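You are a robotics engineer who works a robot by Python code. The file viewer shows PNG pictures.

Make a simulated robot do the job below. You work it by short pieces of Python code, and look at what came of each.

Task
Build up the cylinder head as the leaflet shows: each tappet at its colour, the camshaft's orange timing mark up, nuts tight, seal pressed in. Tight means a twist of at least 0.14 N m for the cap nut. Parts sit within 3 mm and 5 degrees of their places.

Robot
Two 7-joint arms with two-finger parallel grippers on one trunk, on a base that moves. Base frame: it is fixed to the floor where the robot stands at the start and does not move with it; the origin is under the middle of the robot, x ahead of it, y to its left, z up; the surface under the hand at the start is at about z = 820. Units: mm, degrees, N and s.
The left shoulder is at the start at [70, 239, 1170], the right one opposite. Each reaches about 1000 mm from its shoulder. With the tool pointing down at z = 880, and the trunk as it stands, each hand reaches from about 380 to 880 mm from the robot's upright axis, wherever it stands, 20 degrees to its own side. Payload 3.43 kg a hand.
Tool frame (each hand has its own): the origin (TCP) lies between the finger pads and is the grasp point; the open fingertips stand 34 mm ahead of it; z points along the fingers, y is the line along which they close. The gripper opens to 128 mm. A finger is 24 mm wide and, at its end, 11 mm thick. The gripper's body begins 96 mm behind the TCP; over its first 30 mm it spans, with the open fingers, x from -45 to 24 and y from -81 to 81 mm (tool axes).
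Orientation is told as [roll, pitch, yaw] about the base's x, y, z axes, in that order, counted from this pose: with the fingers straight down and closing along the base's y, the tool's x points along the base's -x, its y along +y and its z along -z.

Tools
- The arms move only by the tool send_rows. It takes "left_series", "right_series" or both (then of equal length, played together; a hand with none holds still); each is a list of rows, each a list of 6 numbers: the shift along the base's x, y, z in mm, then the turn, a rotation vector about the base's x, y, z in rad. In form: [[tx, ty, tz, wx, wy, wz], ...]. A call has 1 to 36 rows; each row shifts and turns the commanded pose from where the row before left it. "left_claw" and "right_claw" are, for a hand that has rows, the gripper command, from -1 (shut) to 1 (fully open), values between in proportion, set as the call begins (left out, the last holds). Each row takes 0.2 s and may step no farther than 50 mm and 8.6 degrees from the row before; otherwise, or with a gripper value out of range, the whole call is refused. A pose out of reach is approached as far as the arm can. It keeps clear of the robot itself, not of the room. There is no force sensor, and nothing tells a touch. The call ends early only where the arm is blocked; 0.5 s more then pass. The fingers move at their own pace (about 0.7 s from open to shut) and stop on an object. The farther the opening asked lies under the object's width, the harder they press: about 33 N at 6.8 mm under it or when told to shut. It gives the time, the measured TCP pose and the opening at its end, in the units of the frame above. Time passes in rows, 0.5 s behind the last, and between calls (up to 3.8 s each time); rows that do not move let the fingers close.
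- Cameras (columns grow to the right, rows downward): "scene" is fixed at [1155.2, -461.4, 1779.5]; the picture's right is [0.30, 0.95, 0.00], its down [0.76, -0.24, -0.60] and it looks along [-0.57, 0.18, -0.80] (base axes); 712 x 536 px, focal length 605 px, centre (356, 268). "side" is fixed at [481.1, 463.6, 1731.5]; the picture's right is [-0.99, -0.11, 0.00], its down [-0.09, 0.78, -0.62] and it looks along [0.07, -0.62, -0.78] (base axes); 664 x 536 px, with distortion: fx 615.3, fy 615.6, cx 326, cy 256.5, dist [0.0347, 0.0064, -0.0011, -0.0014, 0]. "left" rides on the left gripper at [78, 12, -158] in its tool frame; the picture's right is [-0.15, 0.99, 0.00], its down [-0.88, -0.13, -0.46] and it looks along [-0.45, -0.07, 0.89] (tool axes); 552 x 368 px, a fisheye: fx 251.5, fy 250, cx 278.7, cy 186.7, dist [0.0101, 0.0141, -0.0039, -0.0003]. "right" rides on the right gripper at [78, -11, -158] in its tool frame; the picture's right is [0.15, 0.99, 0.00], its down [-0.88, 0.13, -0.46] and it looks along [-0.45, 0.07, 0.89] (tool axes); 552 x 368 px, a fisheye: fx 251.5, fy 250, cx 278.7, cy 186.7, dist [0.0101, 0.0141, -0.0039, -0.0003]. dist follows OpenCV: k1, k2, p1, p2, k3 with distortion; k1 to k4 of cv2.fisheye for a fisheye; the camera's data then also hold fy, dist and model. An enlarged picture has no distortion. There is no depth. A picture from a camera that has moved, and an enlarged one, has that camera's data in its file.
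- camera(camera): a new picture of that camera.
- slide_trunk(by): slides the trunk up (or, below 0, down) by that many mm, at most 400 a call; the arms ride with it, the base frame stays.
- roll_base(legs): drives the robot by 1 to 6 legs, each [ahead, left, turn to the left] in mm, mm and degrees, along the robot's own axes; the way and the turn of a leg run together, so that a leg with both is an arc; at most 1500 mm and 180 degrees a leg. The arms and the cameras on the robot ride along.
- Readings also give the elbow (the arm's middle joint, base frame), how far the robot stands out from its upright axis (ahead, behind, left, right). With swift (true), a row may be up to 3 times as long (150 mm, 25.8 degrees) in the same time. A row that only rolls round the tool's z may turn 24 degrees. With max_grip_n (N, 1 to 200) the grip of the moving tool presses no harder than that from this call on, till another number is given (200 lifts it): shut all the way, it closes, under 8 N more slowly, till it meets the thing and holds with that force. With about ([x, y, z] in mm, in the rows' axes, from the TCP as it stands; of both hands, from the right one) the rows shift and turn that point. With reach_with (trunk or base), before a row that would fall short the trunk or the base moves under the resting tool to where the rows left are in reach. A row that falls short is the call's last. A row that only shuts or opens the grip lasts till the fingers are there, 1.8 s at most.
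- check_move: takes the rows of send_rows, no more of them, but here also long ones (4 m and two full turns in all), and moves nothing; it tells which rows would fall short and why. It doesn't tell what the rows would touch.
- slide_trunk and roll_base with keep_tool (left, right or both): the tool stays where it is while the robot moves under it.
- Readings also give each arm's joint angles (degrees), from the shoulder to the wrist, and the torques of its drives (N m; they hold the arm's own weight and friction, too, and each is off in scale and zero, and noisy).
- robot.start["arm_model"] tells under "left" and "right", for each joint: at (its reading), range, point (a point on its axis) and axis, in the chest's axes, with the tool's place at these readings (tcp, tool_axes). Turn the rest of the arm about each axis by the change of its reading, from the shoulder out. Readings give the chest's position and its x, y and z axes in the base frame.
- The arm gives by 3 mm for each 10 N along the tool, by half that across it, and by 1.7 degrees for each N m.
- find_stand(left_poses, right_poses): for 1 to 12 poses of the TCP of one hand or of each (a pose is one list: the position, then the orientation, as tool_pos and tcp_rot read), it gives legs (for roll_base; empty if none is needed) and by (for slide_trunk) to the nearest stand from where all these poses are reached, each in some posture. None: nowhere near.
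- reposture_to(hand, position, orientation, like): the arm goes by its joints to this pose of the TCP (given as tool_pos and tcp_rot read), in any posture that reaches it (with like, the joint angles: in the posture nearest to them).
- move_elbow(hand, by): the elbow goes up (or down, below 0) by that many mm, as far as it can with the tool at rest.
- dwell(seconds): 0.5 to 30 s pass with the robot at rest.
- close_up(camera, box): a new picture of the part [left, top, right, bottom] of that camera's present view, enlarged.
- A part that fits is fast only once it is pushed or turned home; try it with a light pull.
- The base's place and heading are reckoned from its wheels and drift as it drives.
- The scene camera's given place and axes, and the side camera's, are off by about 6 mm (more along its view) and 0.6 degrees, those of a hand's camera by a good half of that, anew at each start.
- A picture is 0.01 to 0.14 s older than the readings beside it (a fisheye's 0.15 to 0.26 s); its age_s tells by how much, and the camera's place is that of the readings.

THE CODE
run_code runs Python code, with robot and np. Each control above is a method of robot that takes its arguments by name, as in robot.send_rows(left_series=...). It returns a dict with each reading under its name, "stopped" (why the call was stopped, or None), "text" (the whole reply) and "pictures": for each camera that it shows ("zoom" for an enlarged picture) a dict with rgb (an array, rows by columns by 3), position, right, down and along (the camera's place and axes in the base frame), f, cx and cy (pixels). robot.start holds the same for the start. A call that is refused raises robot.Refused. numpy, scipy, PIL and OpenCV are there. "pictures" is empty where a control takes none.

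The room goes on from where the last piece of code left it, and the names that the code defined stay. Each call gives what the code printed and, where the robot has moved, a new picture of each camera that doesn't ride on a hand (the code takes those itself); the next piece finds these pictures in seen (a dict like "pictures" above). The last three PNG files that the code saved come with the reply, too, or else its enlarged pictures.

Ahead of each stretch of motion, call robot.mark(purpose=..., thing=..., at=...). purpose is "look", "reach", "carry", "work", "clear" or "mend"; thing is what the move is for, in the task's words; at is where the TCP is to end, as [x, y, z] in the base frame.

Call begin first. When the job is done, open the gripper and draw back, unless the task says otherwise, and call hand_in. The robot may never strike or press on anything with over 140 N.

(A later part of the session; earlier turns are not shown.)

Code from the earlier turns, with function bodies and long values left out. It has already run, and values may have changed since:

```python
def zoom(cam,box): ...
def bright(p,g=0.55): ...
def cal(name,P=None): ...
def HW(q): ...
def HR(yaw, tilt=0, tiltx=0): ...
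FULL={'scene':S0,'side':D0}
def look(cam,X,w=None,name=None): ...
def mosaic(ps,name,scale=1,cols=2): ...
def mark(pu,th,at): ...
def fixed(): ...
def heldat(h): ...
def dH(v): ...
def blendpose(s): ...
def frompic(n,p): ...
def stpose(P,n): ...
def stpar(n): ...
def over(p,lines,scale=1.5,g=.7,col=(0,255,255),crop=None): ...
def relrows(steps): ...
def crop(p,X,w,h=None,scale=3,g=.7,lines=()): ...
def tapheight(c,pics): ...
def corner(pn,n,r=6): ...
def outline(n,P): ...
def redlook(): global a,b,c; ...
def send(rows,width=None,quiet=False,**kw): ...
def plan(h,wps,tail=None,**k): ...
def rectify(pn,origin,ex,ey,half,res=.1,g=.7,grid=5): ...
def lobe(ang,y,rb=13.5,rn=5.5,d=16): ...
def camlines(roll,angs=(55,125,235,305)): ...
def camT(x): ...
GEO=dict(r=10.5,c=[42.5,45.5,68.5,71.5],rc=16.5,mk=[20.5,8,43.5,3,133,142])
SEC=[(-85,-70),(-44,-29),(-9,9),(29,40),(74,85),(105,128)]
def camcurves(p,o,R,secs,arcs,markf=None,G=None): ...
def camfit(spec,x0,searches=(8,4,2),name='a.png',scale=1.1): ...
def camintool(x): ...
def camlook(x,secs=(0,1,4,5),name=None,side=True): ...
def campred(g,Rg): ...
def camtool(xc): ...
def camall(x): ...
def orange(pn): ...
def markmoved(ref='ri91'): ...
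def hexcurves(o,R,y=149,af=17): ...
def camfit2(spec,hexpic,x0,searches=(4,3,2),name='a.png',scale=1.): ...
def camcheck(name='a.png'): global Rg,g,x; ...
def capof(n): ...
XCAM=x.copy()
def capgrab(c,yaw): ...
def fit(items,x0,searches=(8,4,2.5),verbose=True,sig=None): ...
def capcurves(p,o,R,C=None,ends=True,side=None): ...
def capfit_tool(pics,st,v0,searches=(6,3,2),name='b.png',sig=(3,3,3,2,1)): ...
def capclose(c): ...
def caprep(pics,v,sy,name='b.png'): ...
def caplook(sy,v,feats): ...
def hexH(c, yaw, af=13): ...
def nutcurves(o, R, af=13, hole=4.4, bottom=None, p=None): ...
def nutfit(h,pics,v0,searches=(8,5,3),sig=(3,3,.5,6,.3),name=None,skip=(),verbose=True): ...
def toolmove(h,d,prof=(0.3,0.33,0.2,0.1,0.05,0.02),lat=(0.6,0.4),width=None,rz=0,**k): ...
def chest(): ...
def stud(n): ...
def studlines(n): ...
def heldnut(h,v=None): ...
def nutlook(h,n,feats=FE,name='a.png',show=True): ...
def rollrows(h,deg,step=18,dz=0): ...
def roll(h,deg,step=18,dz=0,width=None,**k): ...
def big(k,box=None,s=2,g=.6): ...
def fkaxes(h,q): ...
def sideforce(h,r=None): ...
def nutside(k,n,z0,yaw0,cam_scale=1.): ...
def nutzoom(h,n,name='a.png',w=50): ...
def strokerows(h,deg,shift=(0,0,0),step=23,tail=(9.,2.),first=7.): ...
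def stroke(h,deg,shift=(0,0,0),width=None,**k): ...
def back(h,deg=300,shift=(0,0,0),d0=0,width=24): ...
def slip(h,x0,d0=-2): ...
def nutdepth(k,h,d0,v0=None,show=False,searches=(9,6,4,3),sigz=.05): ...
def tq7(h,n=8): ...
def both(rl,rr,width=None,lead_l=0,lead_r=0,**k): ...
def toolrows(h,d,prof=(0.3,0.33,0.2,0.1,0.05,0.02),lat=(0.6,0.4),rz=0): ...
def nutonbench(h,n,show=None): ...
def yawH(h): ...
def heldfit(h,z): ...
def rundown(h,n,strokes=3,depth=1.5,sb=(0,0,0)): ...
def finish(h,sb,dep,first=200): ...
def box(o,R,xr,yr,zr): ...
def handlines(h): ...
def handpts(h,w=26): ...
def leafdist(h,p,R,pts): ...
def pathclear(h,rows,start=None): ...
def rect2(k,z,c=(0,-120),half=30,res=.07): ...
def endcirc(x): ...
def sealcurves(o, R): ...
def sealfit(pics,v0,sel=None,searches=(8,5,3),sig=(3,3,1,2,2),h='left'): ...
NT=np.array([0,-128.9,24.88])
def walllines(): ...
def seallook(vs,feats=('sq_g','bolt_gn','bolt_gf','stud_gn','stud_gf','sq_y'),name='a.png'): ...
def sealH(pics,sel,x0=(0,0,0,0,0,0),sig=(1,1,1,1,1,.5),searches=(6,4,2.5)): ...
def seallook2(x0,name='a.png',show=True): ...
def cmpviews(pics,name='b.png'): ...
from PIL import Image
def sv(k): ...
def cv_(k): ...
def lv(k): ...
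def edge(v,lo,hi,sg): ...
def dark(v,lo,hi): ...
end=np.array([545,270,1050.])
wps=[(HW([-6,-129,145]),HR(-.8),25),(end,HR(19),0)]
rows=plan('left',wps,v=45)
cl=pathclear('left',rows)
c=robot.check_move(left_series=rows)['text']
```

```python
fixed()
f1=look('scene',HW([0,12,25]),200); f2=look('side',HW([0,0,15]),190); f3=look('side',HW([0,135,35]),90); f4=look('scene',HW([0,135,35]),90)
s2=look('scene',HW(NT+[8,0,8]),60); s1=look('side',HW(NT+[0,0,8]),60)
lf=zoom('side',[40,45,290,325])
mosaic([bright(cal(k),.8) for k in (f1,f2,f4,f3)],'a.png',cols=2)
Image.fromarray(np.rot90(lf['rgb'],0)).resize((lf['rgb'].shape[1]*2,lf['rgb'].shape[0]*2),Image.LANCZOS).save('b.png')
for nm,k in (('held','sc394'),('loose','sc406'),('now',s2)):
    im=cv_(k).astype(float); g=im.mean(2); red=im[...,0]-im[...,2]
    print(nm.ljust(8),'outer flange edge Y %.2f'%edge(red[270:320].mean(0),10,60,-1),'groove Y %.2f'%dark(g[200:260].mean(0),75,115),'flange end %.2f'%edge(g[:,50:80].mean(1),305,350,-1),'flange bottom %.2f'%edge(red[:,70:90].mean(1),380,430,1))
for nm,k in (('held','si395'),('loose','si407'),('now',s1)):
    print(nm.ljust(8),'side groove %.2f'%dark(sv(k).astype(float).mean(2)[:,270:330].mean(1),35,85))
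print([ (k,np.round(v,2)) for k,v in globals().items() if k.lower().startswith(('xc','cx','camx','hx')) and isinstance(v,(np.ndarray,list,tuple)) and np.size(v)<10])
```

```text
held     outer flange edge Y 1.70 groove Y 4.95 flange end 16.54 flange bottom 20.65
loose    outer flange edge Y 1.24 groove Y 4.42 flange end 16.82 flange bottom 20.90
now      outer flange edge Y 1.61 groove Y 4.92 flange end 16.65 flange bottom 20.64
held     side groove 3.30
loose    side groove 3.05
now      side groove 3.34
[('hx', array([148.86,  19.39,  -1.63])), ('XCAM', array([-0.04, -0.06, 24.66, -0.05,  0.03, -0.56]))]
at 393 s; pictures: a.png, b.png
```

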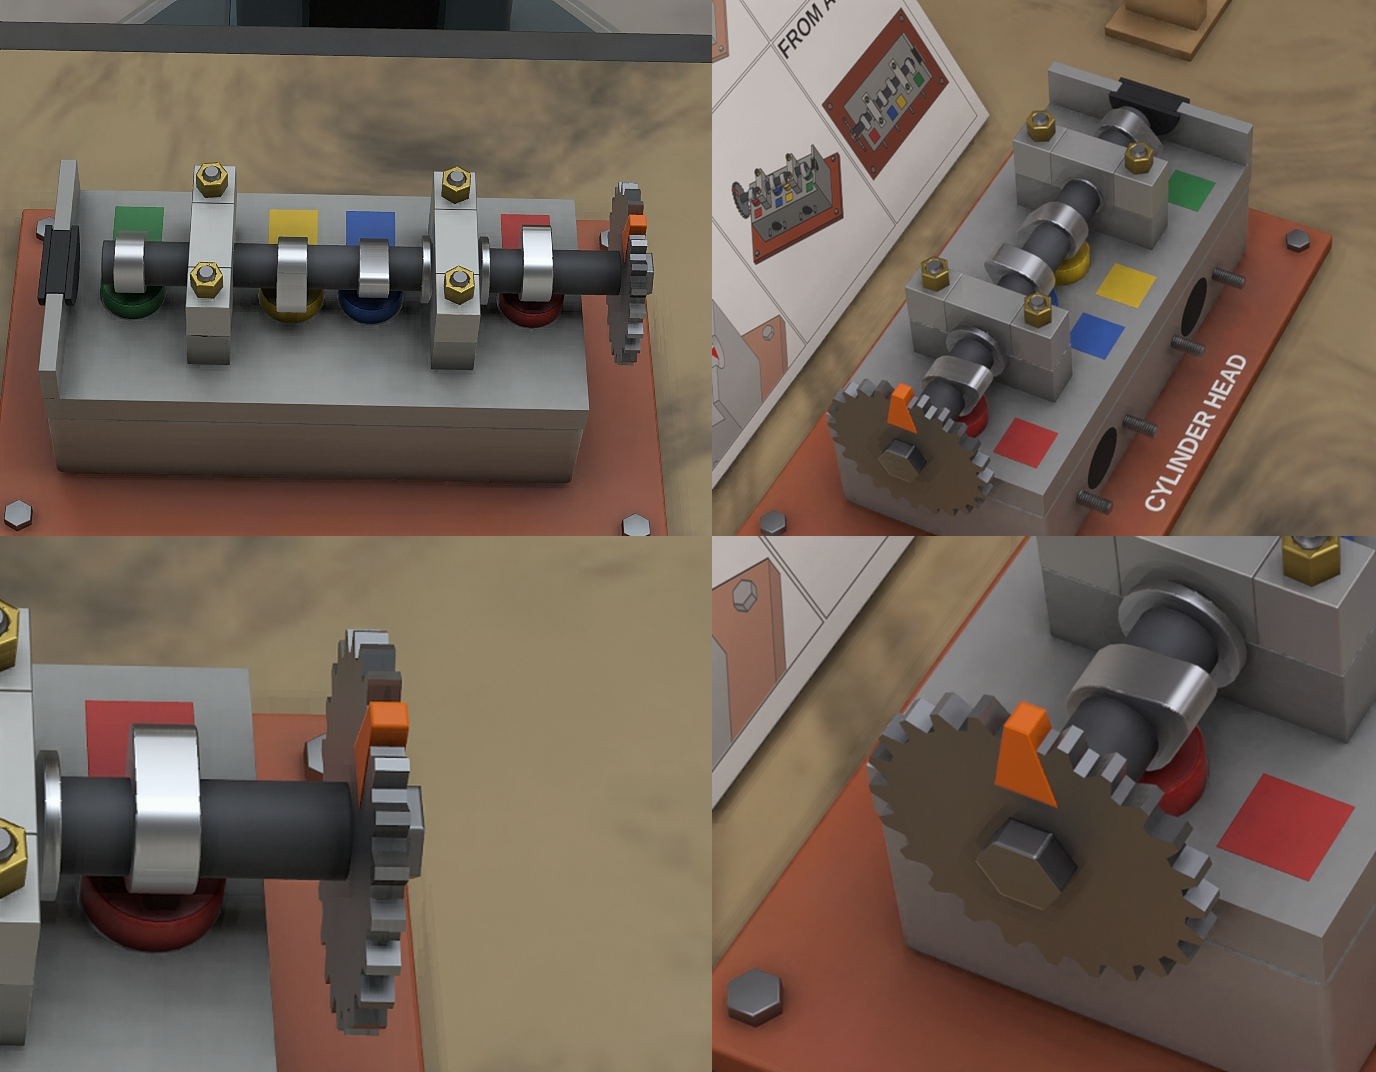

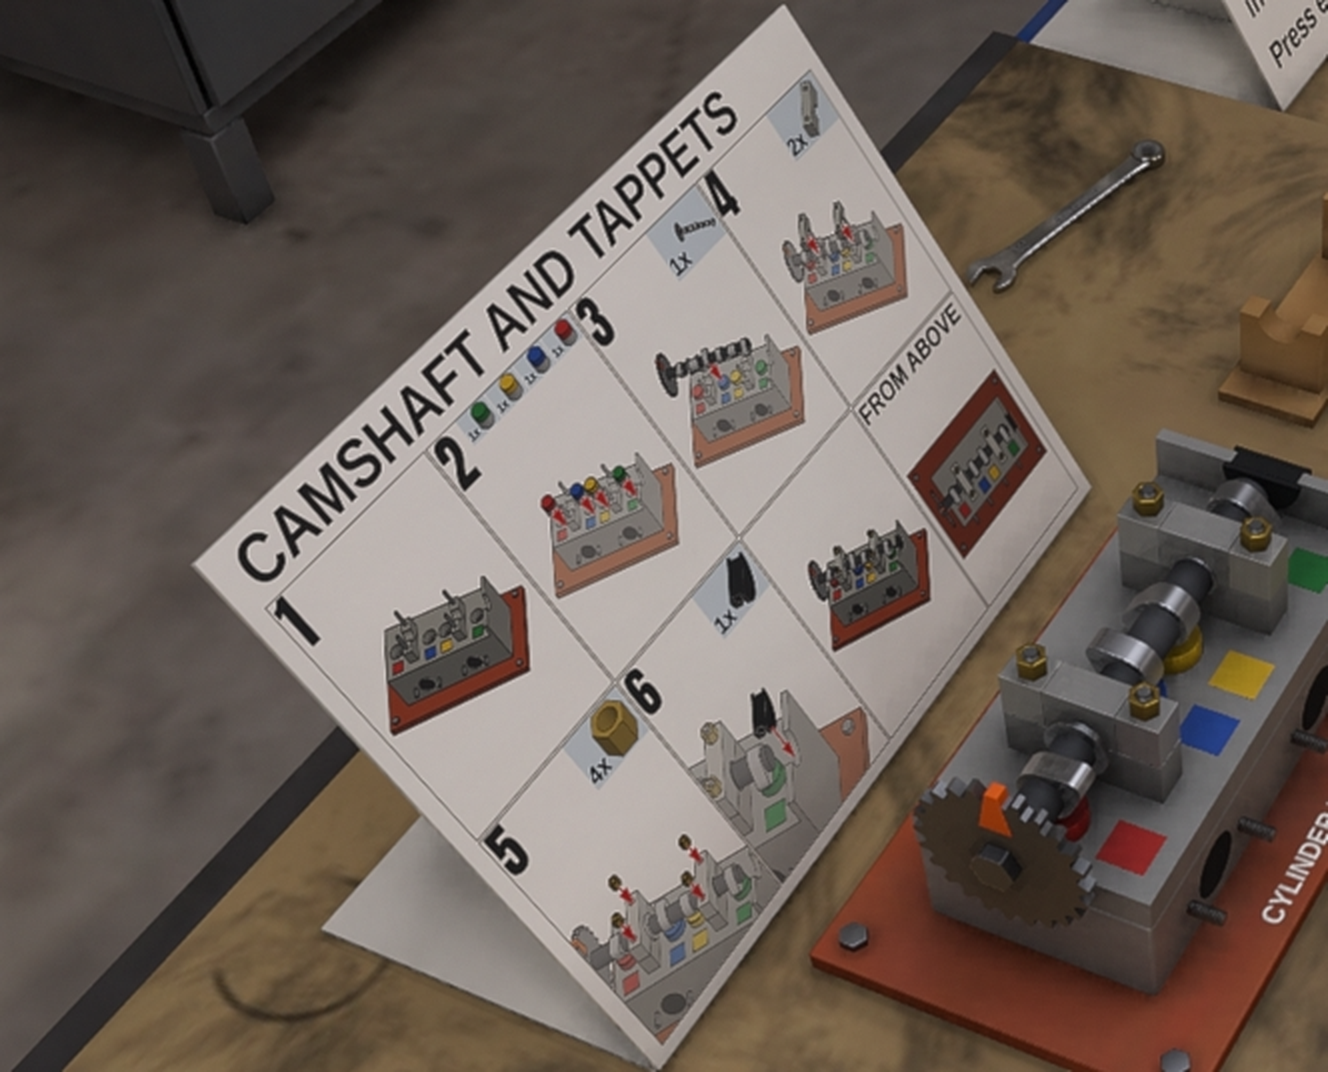

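```python
print(SEC,GEO)
x=camfit2([(f3,[],[],1),(f1,list(range(len(SEC))),[],None),(f4,[len(SEC)-1],[],None)],f3,XCAM,name='a.png')
print(np.round(x,2))
fixed()
a0=robot.start['pictures']['scene']['rgb']; a1=FULL['scene']['rgb']
Image.fromarray(np.hstack([a0,a1]).astype(np.uint8)).save('b.png')
```

```text
[(-85, -70), (-44, -29), (-9, 9), (29, 40), (74, 85), (105, 128)] {'r': 10.5, 'c': [41.7, 45, 69, 72.3], 'rc': 16.0, 'mk': [20.7, 8, 43.5, 3, 133, 142]}
  fit [-2.25, 0.35, 21.42, -0.91, 1.29, 0.02] n 328 med 0.23
[-2.250e+00  3.500e-01  2.142e+01 -9.100e-01  1.290e+00  2.000e-02]
at 393 s; pictures: a.png, b.png
```

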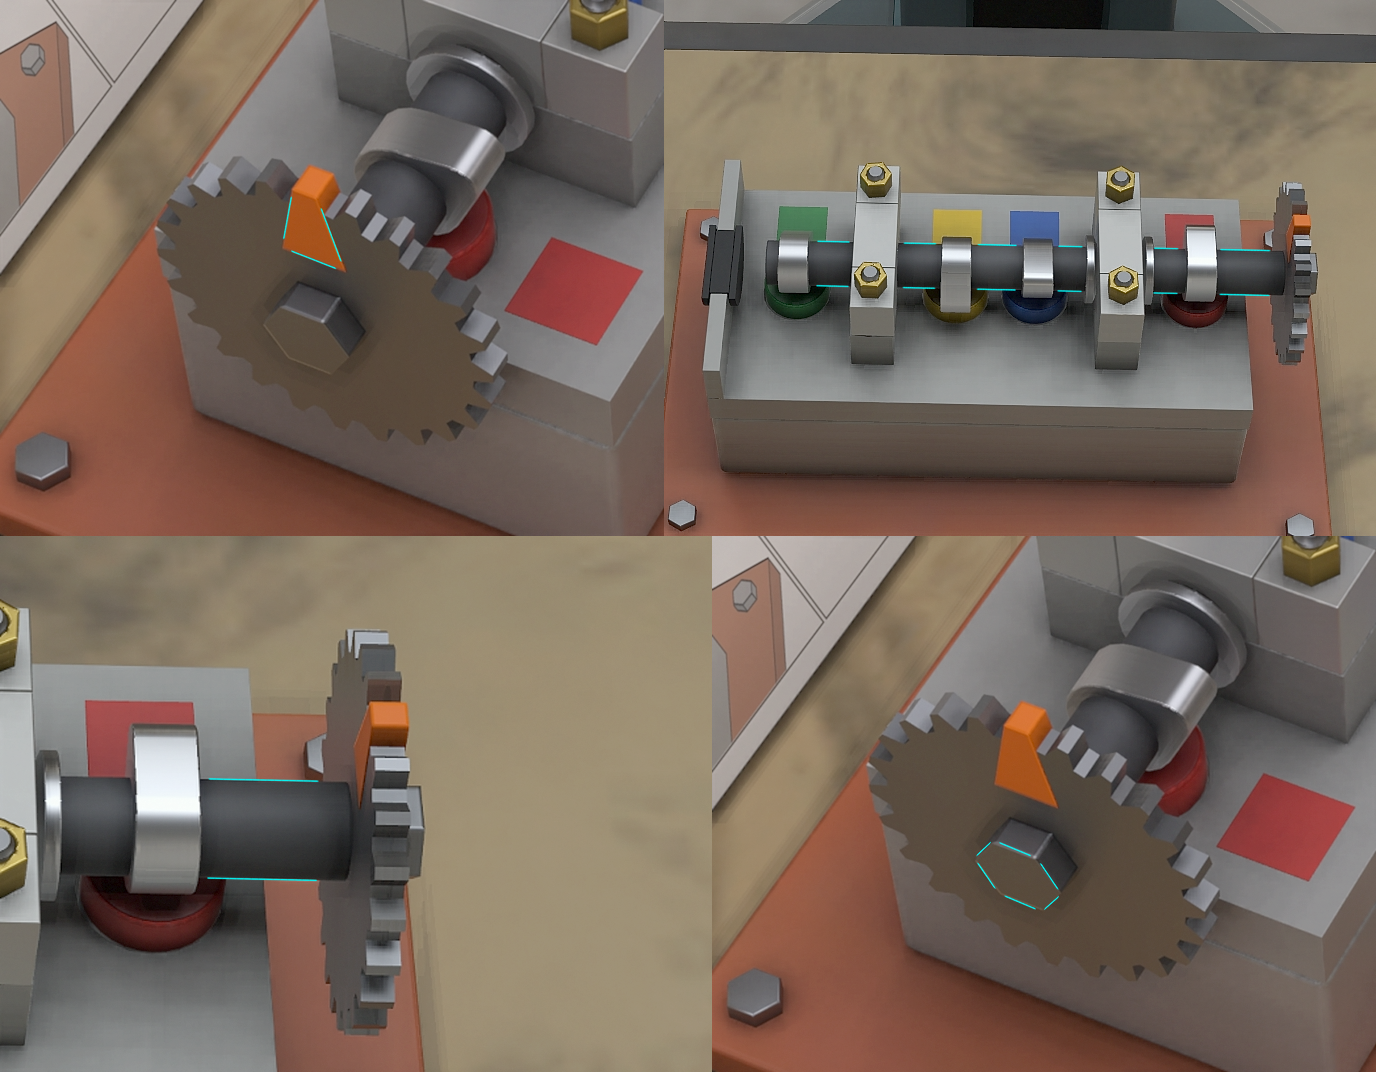

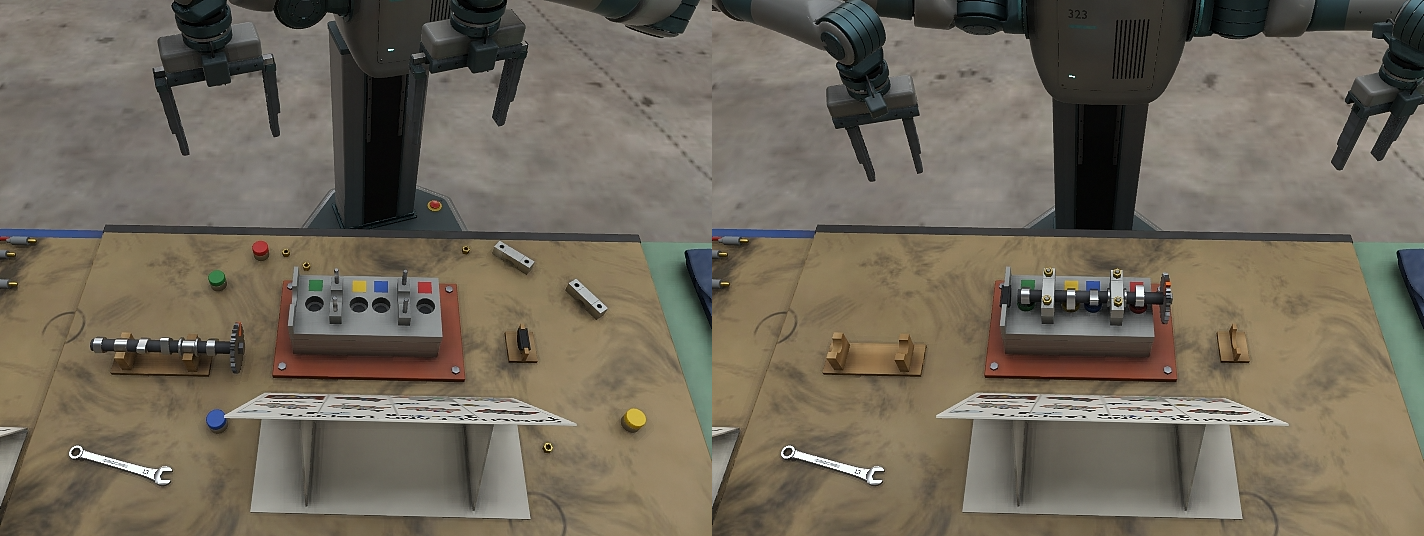

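```python
f5=look('side',HW([0,-20,25]),110)
x=camfit2([(f3,[],[],1),(f1,list(range(len(SEC))),[],None),(f4,[len(SEC)-1],[],None),(f5,[1,2],[],None)],f3,XCAM,name='a.png')
print(np.round(x,2))
```

```text
fit [-0.05, 0.35, 24.69, -0.05, 0.04, -1.11] n 390 med 0.29
[-0.05  0.35 24.69 -0.05  0.04 -1.11]
at 393 s; pictures: a.png
```

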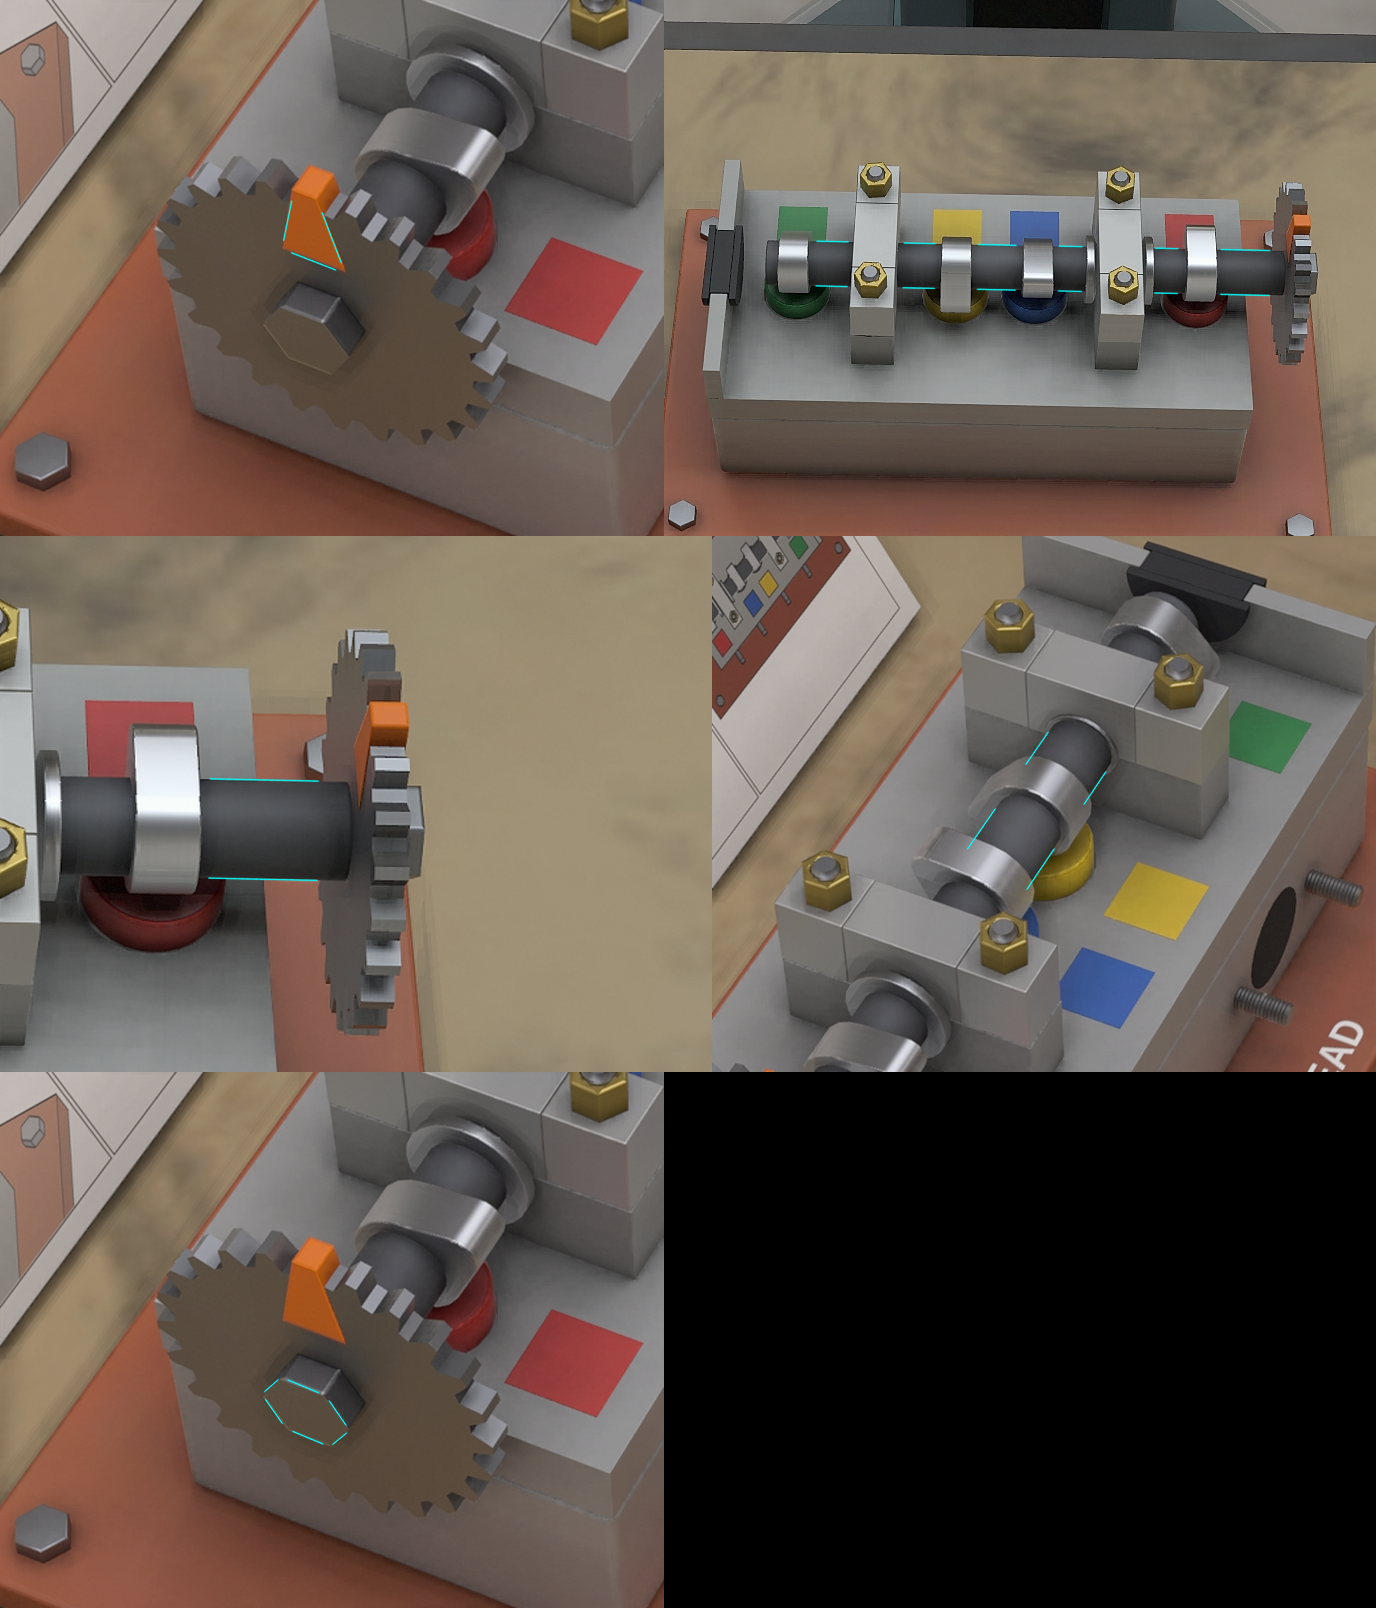

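Request:
hand_in()

```text
Handed in.
```

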